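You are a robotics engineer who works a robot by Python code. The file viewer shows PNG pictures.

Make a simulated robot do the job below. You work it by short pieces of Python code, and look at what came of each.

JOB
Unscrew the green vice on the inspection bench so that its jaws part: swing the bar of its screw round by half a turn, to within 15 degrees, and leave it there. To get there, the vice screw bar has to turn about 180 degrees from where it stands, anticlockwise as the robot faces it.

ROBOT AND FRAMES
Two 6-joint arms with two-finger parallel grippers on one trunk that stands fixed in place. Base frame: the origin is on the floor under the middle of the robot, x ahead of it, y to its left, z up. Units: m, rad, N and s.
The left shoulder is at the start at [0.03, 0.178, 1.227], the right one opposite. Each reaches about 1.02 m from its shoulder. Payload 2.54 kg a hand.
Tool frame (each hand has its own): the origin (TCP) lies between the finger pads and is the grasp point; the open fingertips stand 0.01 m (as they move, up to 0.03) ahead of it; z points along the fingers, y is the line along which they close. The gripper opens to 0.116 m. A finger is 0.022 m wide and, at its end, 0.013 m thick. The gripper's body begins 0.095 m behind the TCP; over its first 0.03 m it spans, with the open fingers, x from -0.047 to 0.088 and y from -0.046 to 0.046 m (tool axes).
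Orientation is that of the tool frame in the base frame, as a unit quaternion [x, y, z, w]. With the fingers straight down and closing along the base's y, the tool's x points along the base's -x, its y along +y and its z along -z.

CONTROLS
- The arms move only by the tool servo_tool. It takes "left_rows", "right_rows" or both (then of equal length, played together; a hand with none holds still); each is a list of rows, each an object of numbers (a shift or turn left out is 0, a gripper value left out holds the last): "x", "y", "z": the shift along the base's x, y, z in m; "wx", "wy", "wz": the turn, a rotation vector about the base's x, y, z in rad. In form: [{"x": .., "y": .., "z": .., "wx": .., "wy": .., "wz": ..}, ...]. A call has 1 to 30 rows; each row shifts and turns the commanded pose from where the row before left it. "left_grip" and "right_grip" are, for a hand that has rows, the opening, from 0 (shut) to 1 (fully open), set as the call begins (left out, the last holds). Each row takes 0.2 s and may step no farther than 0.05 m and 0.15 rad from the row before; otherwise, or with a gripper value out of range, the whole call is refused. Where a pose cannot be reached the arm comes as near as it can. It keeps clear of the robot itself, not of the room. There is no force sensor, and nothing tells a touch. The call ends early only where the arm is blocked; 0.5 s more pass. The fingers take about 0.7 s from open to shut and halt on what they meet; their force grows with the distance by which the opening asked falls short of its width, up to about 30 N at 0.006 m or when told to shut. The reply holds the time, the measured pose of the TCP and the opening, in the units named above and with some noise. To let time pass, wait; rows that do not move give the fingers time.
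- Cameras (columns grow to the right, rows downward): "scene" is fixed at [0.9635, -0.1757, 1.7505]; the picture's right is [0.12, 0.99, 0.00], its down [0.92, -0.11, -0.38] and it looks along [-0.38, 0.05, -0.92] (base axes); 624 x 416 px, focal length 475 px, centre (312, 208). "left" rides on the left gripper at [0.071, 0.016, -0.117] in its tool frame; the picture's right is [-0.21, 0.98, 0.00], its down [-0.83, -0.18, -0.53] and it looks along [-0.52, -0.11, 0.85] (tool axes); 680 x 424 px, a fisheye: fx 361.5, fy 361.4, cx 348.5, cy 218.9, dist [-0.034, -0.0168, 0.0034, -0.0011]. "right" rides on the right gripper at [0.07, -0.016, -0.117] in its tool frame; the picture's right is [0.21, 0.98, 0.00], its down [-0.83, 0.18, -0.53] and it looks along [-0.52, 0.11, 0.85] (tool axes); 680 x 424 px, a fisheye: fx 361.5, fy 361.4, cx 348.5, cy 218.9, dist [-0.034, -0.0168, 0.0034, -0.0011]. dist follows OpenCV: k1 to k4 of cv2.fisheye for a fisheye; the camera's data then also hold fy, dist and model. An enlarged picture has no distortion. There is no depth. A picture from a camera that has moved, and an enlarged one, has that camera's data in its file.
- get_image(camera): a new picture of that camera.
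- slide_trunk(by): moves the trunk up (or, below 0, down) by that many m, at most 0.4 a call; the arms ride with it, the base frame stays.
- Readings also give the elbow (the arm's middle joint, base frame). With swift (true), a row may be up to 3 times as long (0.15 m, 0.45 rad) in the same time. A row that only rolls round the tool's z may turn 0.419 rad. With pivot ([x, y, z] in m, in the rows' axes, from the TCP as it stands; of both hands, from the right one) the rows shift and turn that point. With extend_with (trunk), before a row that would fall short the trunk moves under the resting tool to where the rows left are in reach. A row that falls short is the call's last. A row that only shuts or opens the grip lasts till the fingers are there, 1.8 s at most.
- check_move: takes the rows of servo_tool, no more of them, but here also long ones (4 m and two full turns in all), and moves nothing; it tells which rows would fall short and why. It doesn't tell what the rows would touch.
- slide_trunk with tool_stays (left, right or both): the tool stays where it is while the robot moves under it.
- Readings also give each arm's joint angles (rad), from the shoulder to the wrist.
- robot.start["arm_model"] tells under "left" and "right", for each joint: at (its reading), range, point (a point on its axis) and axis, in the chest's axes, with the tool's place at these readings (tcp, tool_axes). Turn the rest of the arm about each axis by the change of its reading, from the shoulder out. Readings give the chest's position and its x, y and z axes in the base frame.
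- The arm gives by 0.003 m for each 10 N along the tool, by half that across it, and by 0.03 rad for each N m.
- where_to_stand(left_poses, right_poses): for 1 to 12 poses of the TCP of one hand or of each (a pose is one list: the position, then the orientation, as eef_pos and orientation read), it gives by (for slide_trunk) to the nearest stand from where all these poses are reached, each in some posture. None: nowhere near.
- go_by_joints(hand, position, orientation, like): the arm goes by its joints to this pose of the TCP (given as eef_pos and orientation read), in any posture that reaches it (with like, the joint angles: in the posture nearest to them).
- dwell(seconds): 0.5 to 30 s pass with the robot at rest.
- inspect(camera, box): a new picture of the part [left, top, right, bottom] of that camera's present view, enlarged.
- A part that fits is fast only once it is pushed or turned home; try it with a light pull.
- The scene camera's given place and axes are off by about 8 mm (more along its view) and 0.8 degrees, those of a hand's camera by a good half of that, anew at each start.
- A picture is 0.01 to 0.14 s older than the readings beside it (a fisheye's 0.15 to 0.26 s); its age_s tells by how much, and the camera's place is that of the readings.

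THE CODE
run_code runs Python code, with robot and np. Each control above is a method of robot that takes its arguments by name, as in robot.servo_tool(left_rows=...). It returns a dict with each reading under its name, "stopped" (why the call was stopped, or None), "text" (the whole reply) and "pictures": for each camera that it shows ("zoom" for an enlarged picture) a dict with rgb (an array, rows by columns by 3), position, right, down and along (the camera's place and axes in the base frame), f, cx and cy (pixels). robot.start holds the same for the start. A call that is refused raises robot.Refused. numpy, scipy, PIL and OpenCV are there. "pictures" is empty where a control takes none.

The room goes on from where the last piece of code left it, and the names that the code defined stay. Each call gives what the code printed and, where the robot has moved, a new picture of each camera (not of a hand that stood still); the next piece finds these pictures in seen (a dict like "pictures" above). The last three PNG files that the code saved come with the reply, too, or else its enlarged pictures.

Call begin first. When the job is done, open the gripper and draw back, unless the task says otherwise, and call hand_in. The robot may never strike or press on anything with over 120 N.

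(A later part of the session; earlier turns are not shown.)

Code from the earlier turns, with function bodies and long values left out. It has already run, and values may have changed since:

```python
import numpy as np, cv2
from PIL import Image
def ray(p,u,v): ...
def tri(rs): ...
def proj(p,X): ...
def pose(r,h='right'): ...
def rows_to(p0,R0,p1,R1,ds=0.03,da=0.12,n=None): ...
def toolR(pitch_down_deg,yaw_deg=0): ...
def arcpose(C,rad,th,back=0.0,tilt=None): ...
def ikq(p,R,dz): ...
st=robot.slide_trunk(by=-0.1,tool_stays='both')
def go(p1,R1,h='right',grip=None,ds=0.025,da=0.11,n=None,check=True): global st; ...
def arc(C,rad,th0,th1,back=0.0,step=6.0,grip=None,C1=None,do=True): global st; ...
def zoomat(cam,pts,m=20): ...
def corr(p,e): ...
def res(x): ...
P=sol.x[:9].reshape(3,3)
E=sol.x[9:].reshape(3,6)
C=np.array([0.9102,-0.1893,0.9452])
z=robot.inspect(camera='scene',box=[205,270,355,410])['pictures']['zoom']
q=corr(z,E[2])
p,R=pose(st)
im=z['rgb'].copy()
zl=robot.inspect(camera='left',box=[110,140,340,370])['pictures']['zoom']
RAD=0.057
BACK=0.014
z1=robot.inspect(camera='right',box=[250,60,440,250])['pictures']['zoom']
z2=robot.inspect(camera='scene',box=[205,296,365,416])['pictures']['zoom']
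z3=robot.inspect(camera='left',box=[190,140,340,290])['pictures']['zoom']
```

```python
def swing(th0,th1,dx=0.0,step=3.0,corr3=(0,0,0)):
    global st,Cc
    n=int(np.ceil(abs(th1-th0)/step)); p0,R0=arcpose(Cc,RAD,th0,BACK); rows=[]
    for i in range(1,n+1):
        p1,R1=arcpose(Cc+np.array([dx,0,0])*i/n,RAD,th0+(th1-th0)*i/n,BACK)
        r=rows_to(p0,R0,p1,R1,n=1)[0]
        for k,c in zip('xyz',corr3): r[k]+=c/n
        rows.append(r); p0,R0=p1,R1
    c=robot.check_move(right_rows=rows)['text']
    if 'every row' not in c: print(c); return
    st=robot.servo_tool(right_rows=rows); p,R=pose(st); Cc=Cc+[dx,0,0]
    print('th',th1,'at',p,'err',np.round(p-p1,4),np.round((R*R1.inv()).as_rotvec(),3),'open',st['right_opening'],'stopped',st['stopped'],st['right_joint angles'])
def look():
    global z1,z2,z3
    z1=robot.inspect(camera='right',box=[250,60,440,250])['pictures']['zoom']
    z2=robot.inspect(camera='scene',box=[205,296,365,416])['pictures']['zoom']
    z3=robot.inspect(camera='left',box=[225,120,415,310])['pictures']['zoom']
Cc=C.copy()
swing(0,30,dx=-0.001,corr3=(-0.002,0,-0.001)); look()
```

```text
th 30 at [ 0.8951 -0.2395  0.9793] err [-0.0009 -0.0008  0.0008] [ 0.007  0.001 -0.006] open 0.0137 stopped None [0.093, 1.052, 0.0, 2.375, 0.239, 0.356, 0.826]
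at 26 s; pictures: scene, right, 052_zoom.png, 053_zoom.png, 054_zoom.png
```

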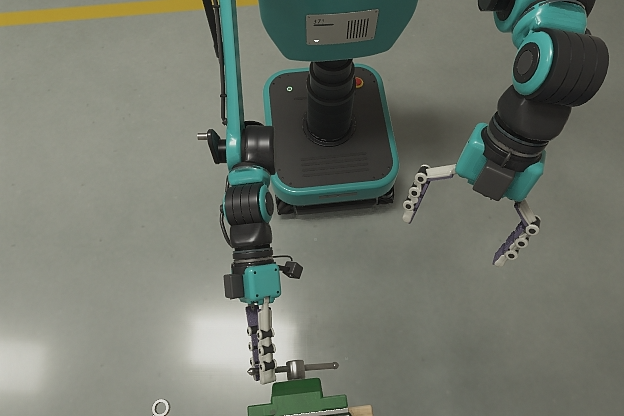

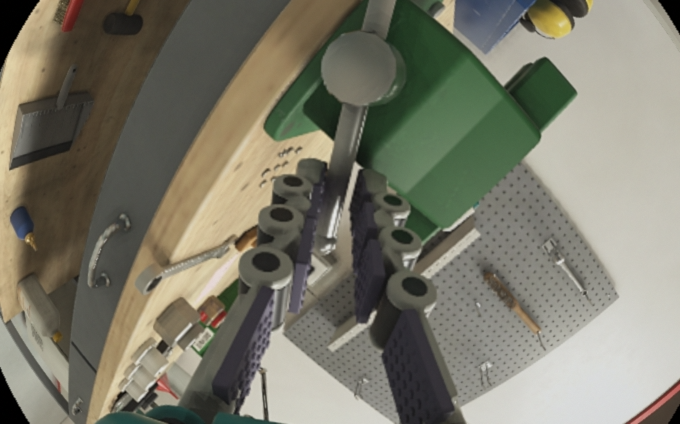

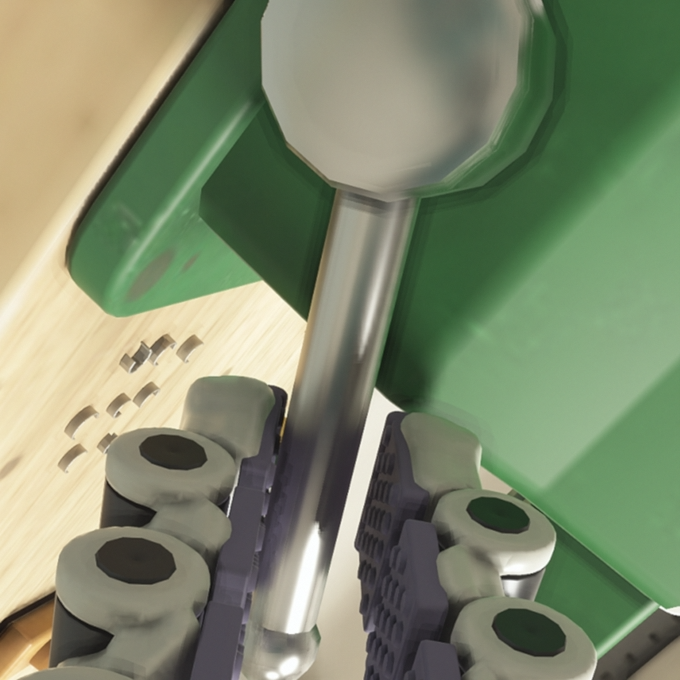

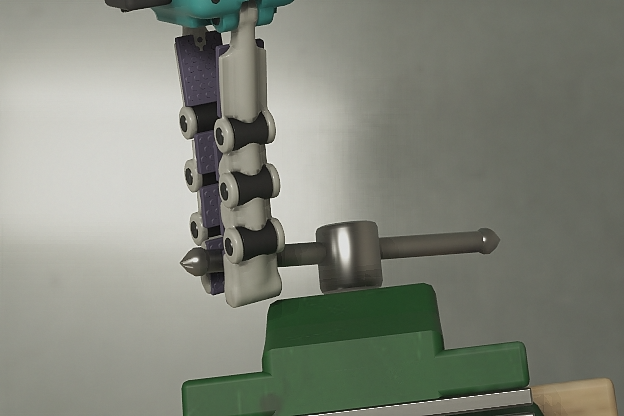

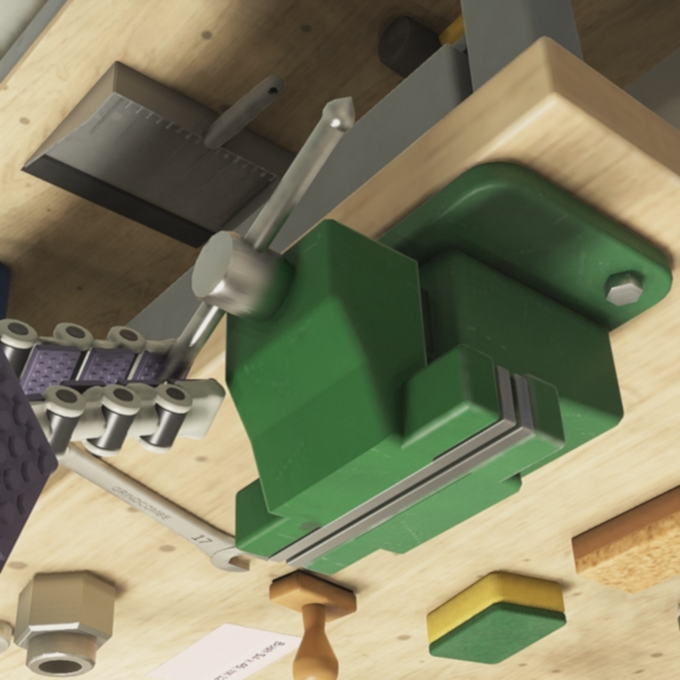

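```python
swing(30,90,dx=-0.0015); look()
```

```text
th 90 at [ 0.892  -0.1897  1.0072] err [-0.0025 -0.0004  0.0002] [ 0.011 -0.004 -0.009] open 0.0137 stopped None [0.016, 0.984, 0.0, 2.342, 0.028, 0.342, -0.019]
at 30 s; pictures: scene, right, 058_zoom.png, 059_zoom.png, 060_zoom.png
```

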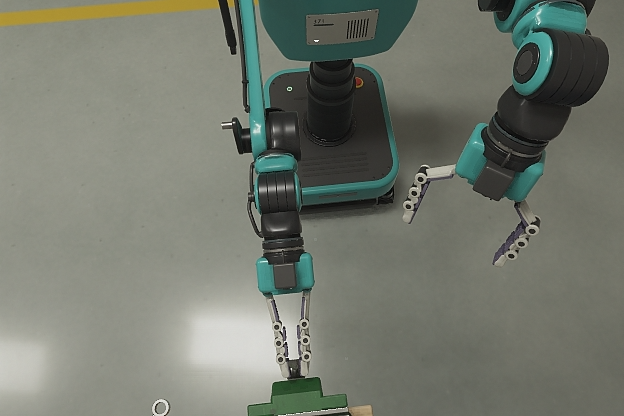

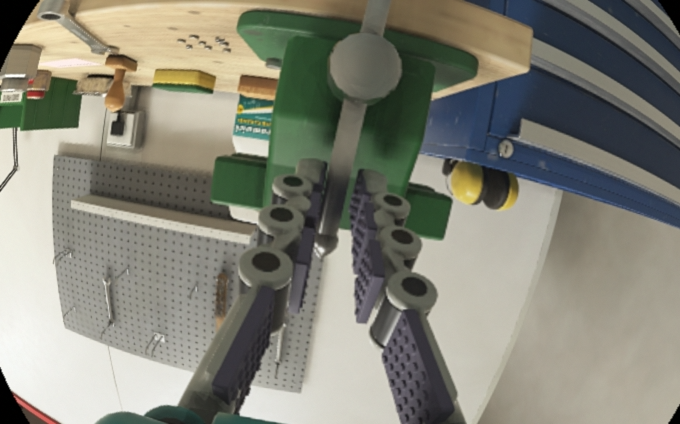

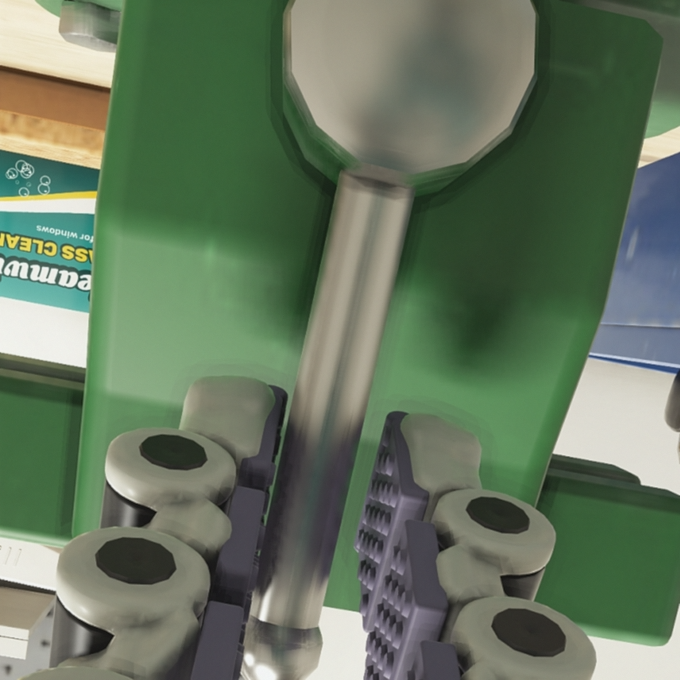

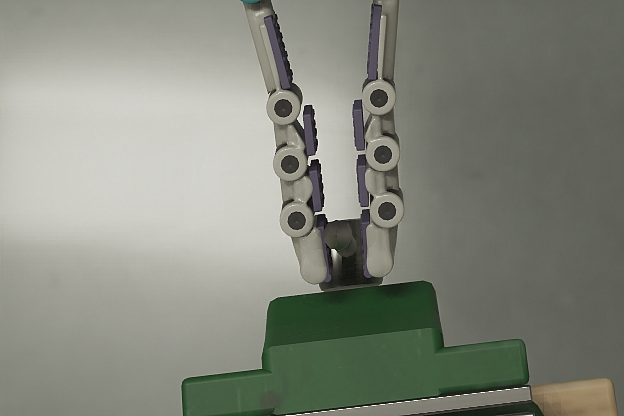

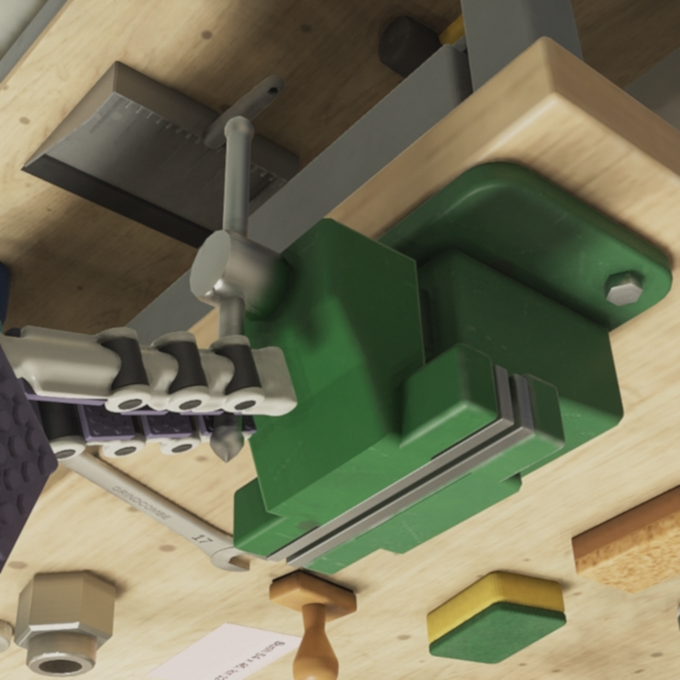

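```python
swing(90,140,dx=-0.0005); swing(140,182,dx=-0.0005); look()
```

```text
th 140 at [ 0.8948 -0.1453  0.9876] err [0.0008 0.0003 0.001 ] [ 0.009 -0.002 -0.002] open 0.0137 stopped None [-0.052, 1.028, 0.0, 2.372, -0.143, 0.347, -0.742]
th 182 at [ 0.8934 -0.131   0.9489] err [-0.0001  0.0013  0.0009] [ 0.012  0.001 -0.002] open 0.0137 stopped None [-0.073, 1.112, 0.0, 2.428, -0.197, 0.351, -1.384]
at 37 s; pictures: scene, right, 066_zoom.png, 067_zoom.png, 068_zoom.png
```

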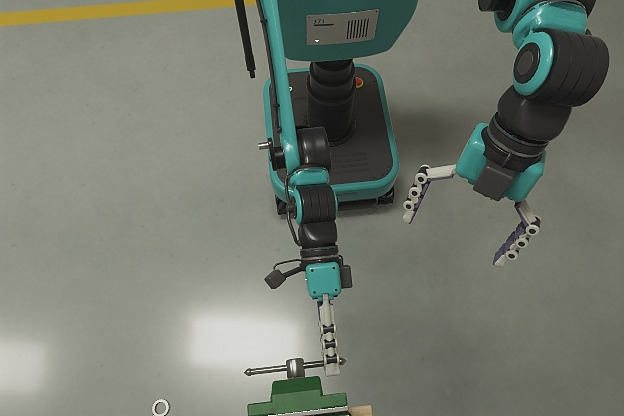

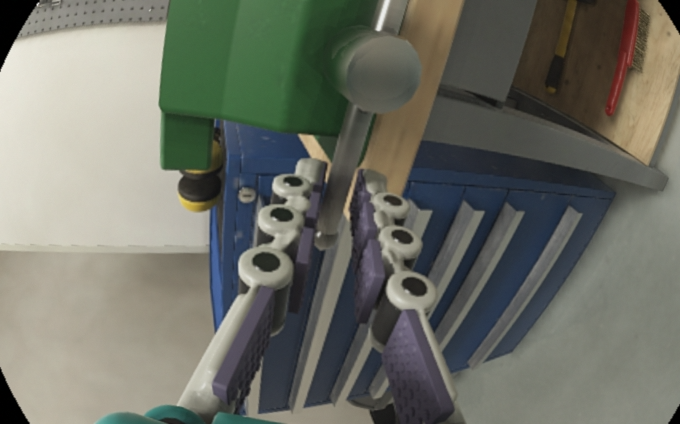

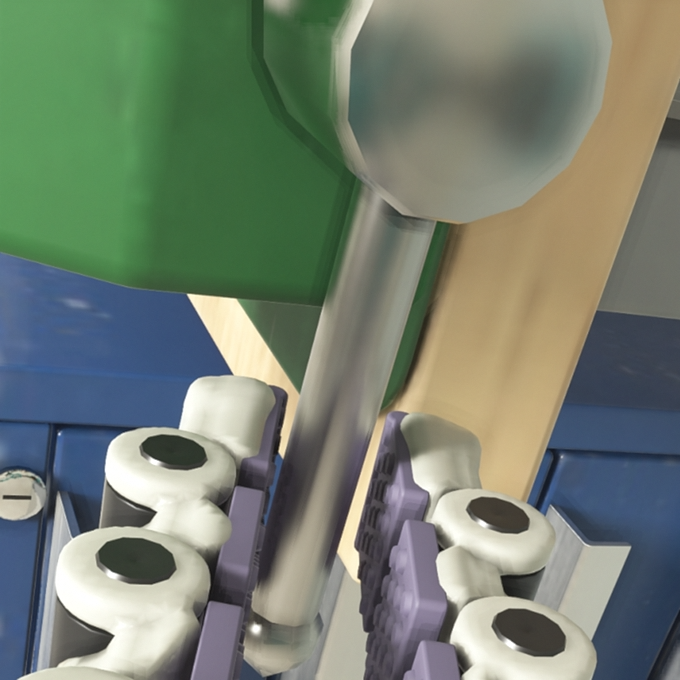

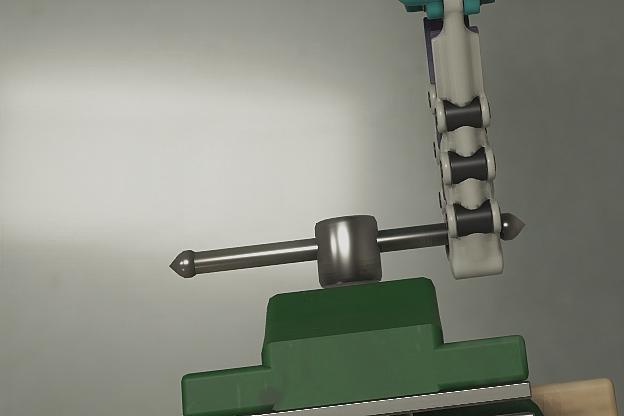

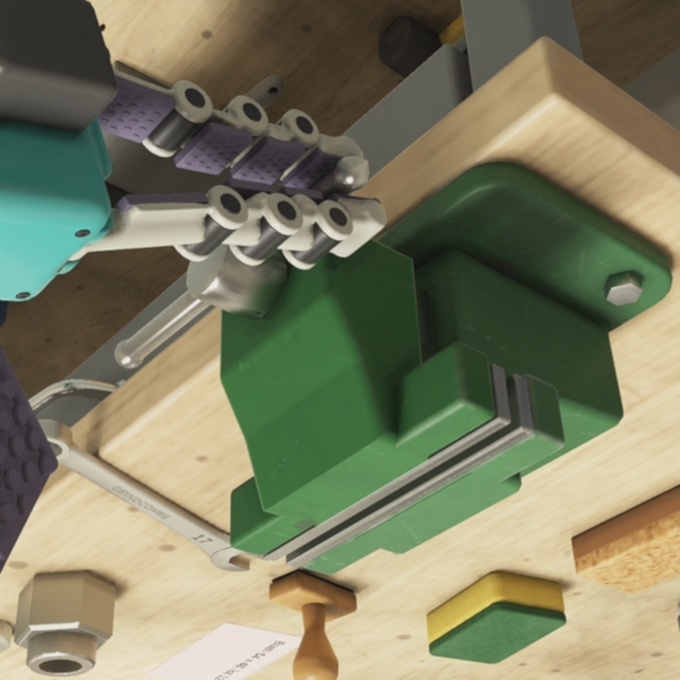

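```python
st=robot.servo_tool(right_rows=[{'x':0.0}]*4,right_grip=0.32)
go(*arcpose(Cc,RAD,182,0.11),ds=0.015);
arc(Cc,RAD,182,90,0.11)
go(np.array([0.72,-0.26,1.08]),toolR(50,0),grip=1.0);
st=robot.dwell(seconds=2)
ya=robot.inspect(camera="right",box=[305,120,475,290])["pictures"]["zoom"]
yb=robot.inspect(camera="left",box=[225,120,415,310])["pictures"]["zoom"]
yc=robot.inspect(camera="left",box=[320,195,400,275])["pictures"]["zoom"]
```

```text
right at [ 0.8028 -0.133   0.9808] err [-0.0005 -0.0007 -0.    ] [-0.007 -0.005  0.004] open 0.0367 stopped None [-0.082, 0.892, 0.0, 2.611, -0.222, 0.351, -1.377]
th 90 at [ 0.8032 -0.1891  1.0401] err [-0.0001  0.0002  0.0003] [-0.002 -0.004  0.006] open 0.0367 stopped None [0.021, 0.747, 0.0, 2.487, 0.07, 0.344, -0.077]
right at [ 0.7211 -0.2609  1.0796] err [ 0.0011 -0.0009 -0.0004] [ 0.002  0.005 -0.01 ] open 0.1157 stopped None [0.152, 0.463, 0.0, 2.124, 0.119, 0.88, -0.185]
at 48 s; pictures: scene, right, 078_zoom.png, 079_zoom.png, 080_zoom.png
```

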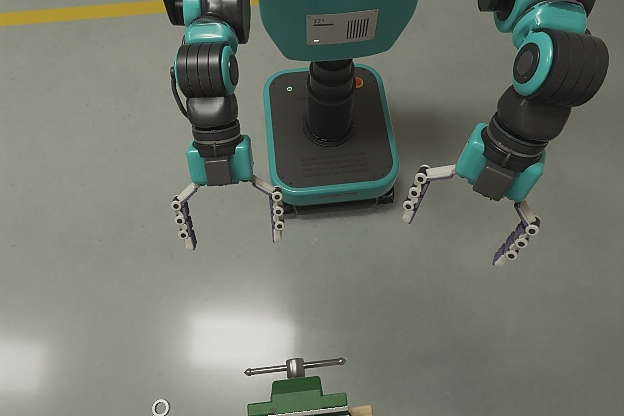

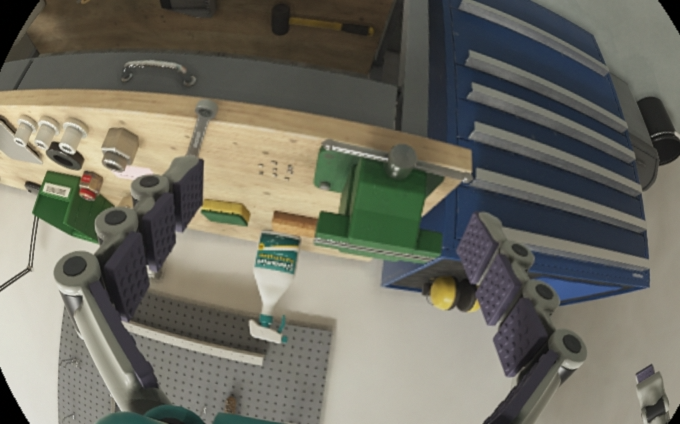

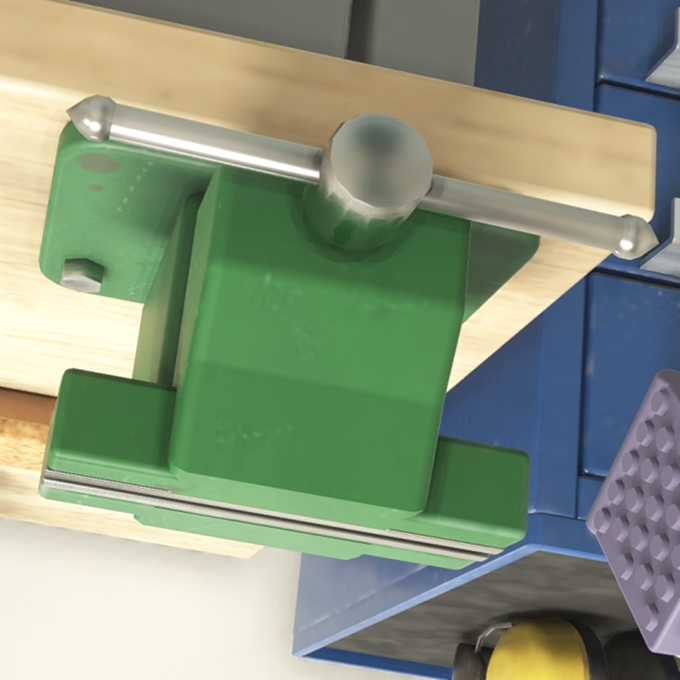

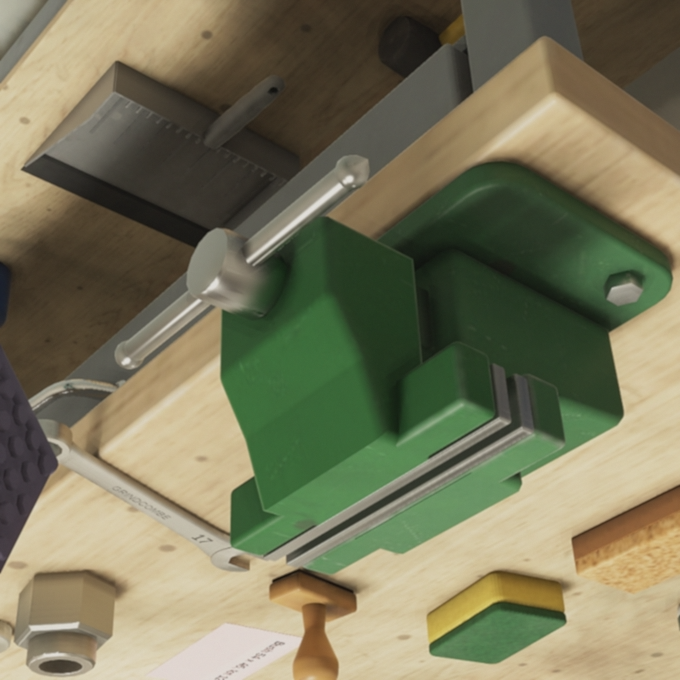

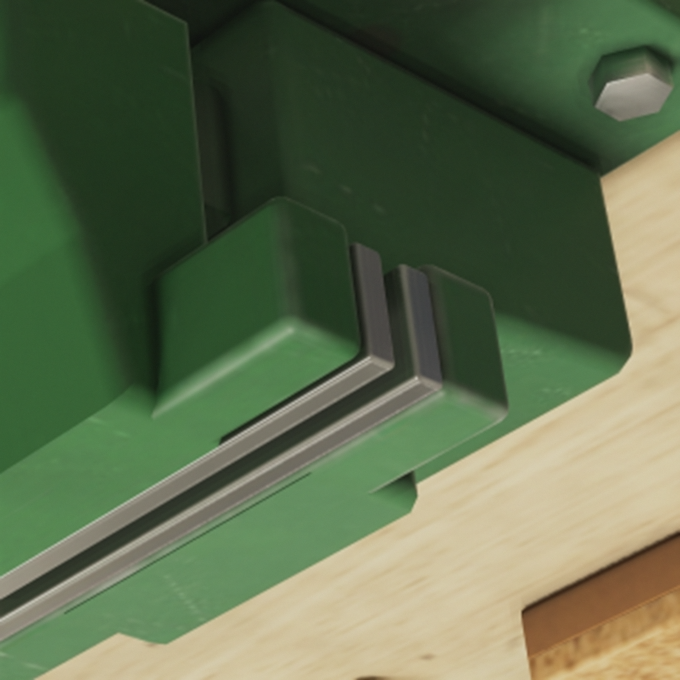

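```python
qa,qb=corr(ya,E[0]),corr(yb,E[1])
A=tri([ray(qa,95,118),ray(qb,126,354)]);B=tri([ray(qa,633,237),ray(qb,351,172)])
print(A,B); d=B[0]-A[0]
print('turn',180-np.degrees(np.arctan2(d[2],d[1])),'travel mm',1000*(C[0]-(A[0][0]+B[0][0])/2))
```

```text
(array([ 0.9065793 , -0.2648324 ,  0.94355357]), [0.0006, 0.0006]) (array([ 0.90601259, -0.11349369,  0.9478008 ]), [0.0001, 0.0001])
turn 178.39245140766315 travel mm 3.9040540720162165
at 48 s; pictures: none, as the robot has not moved
```

Request:
hand_in()

```text
Handed in.
```

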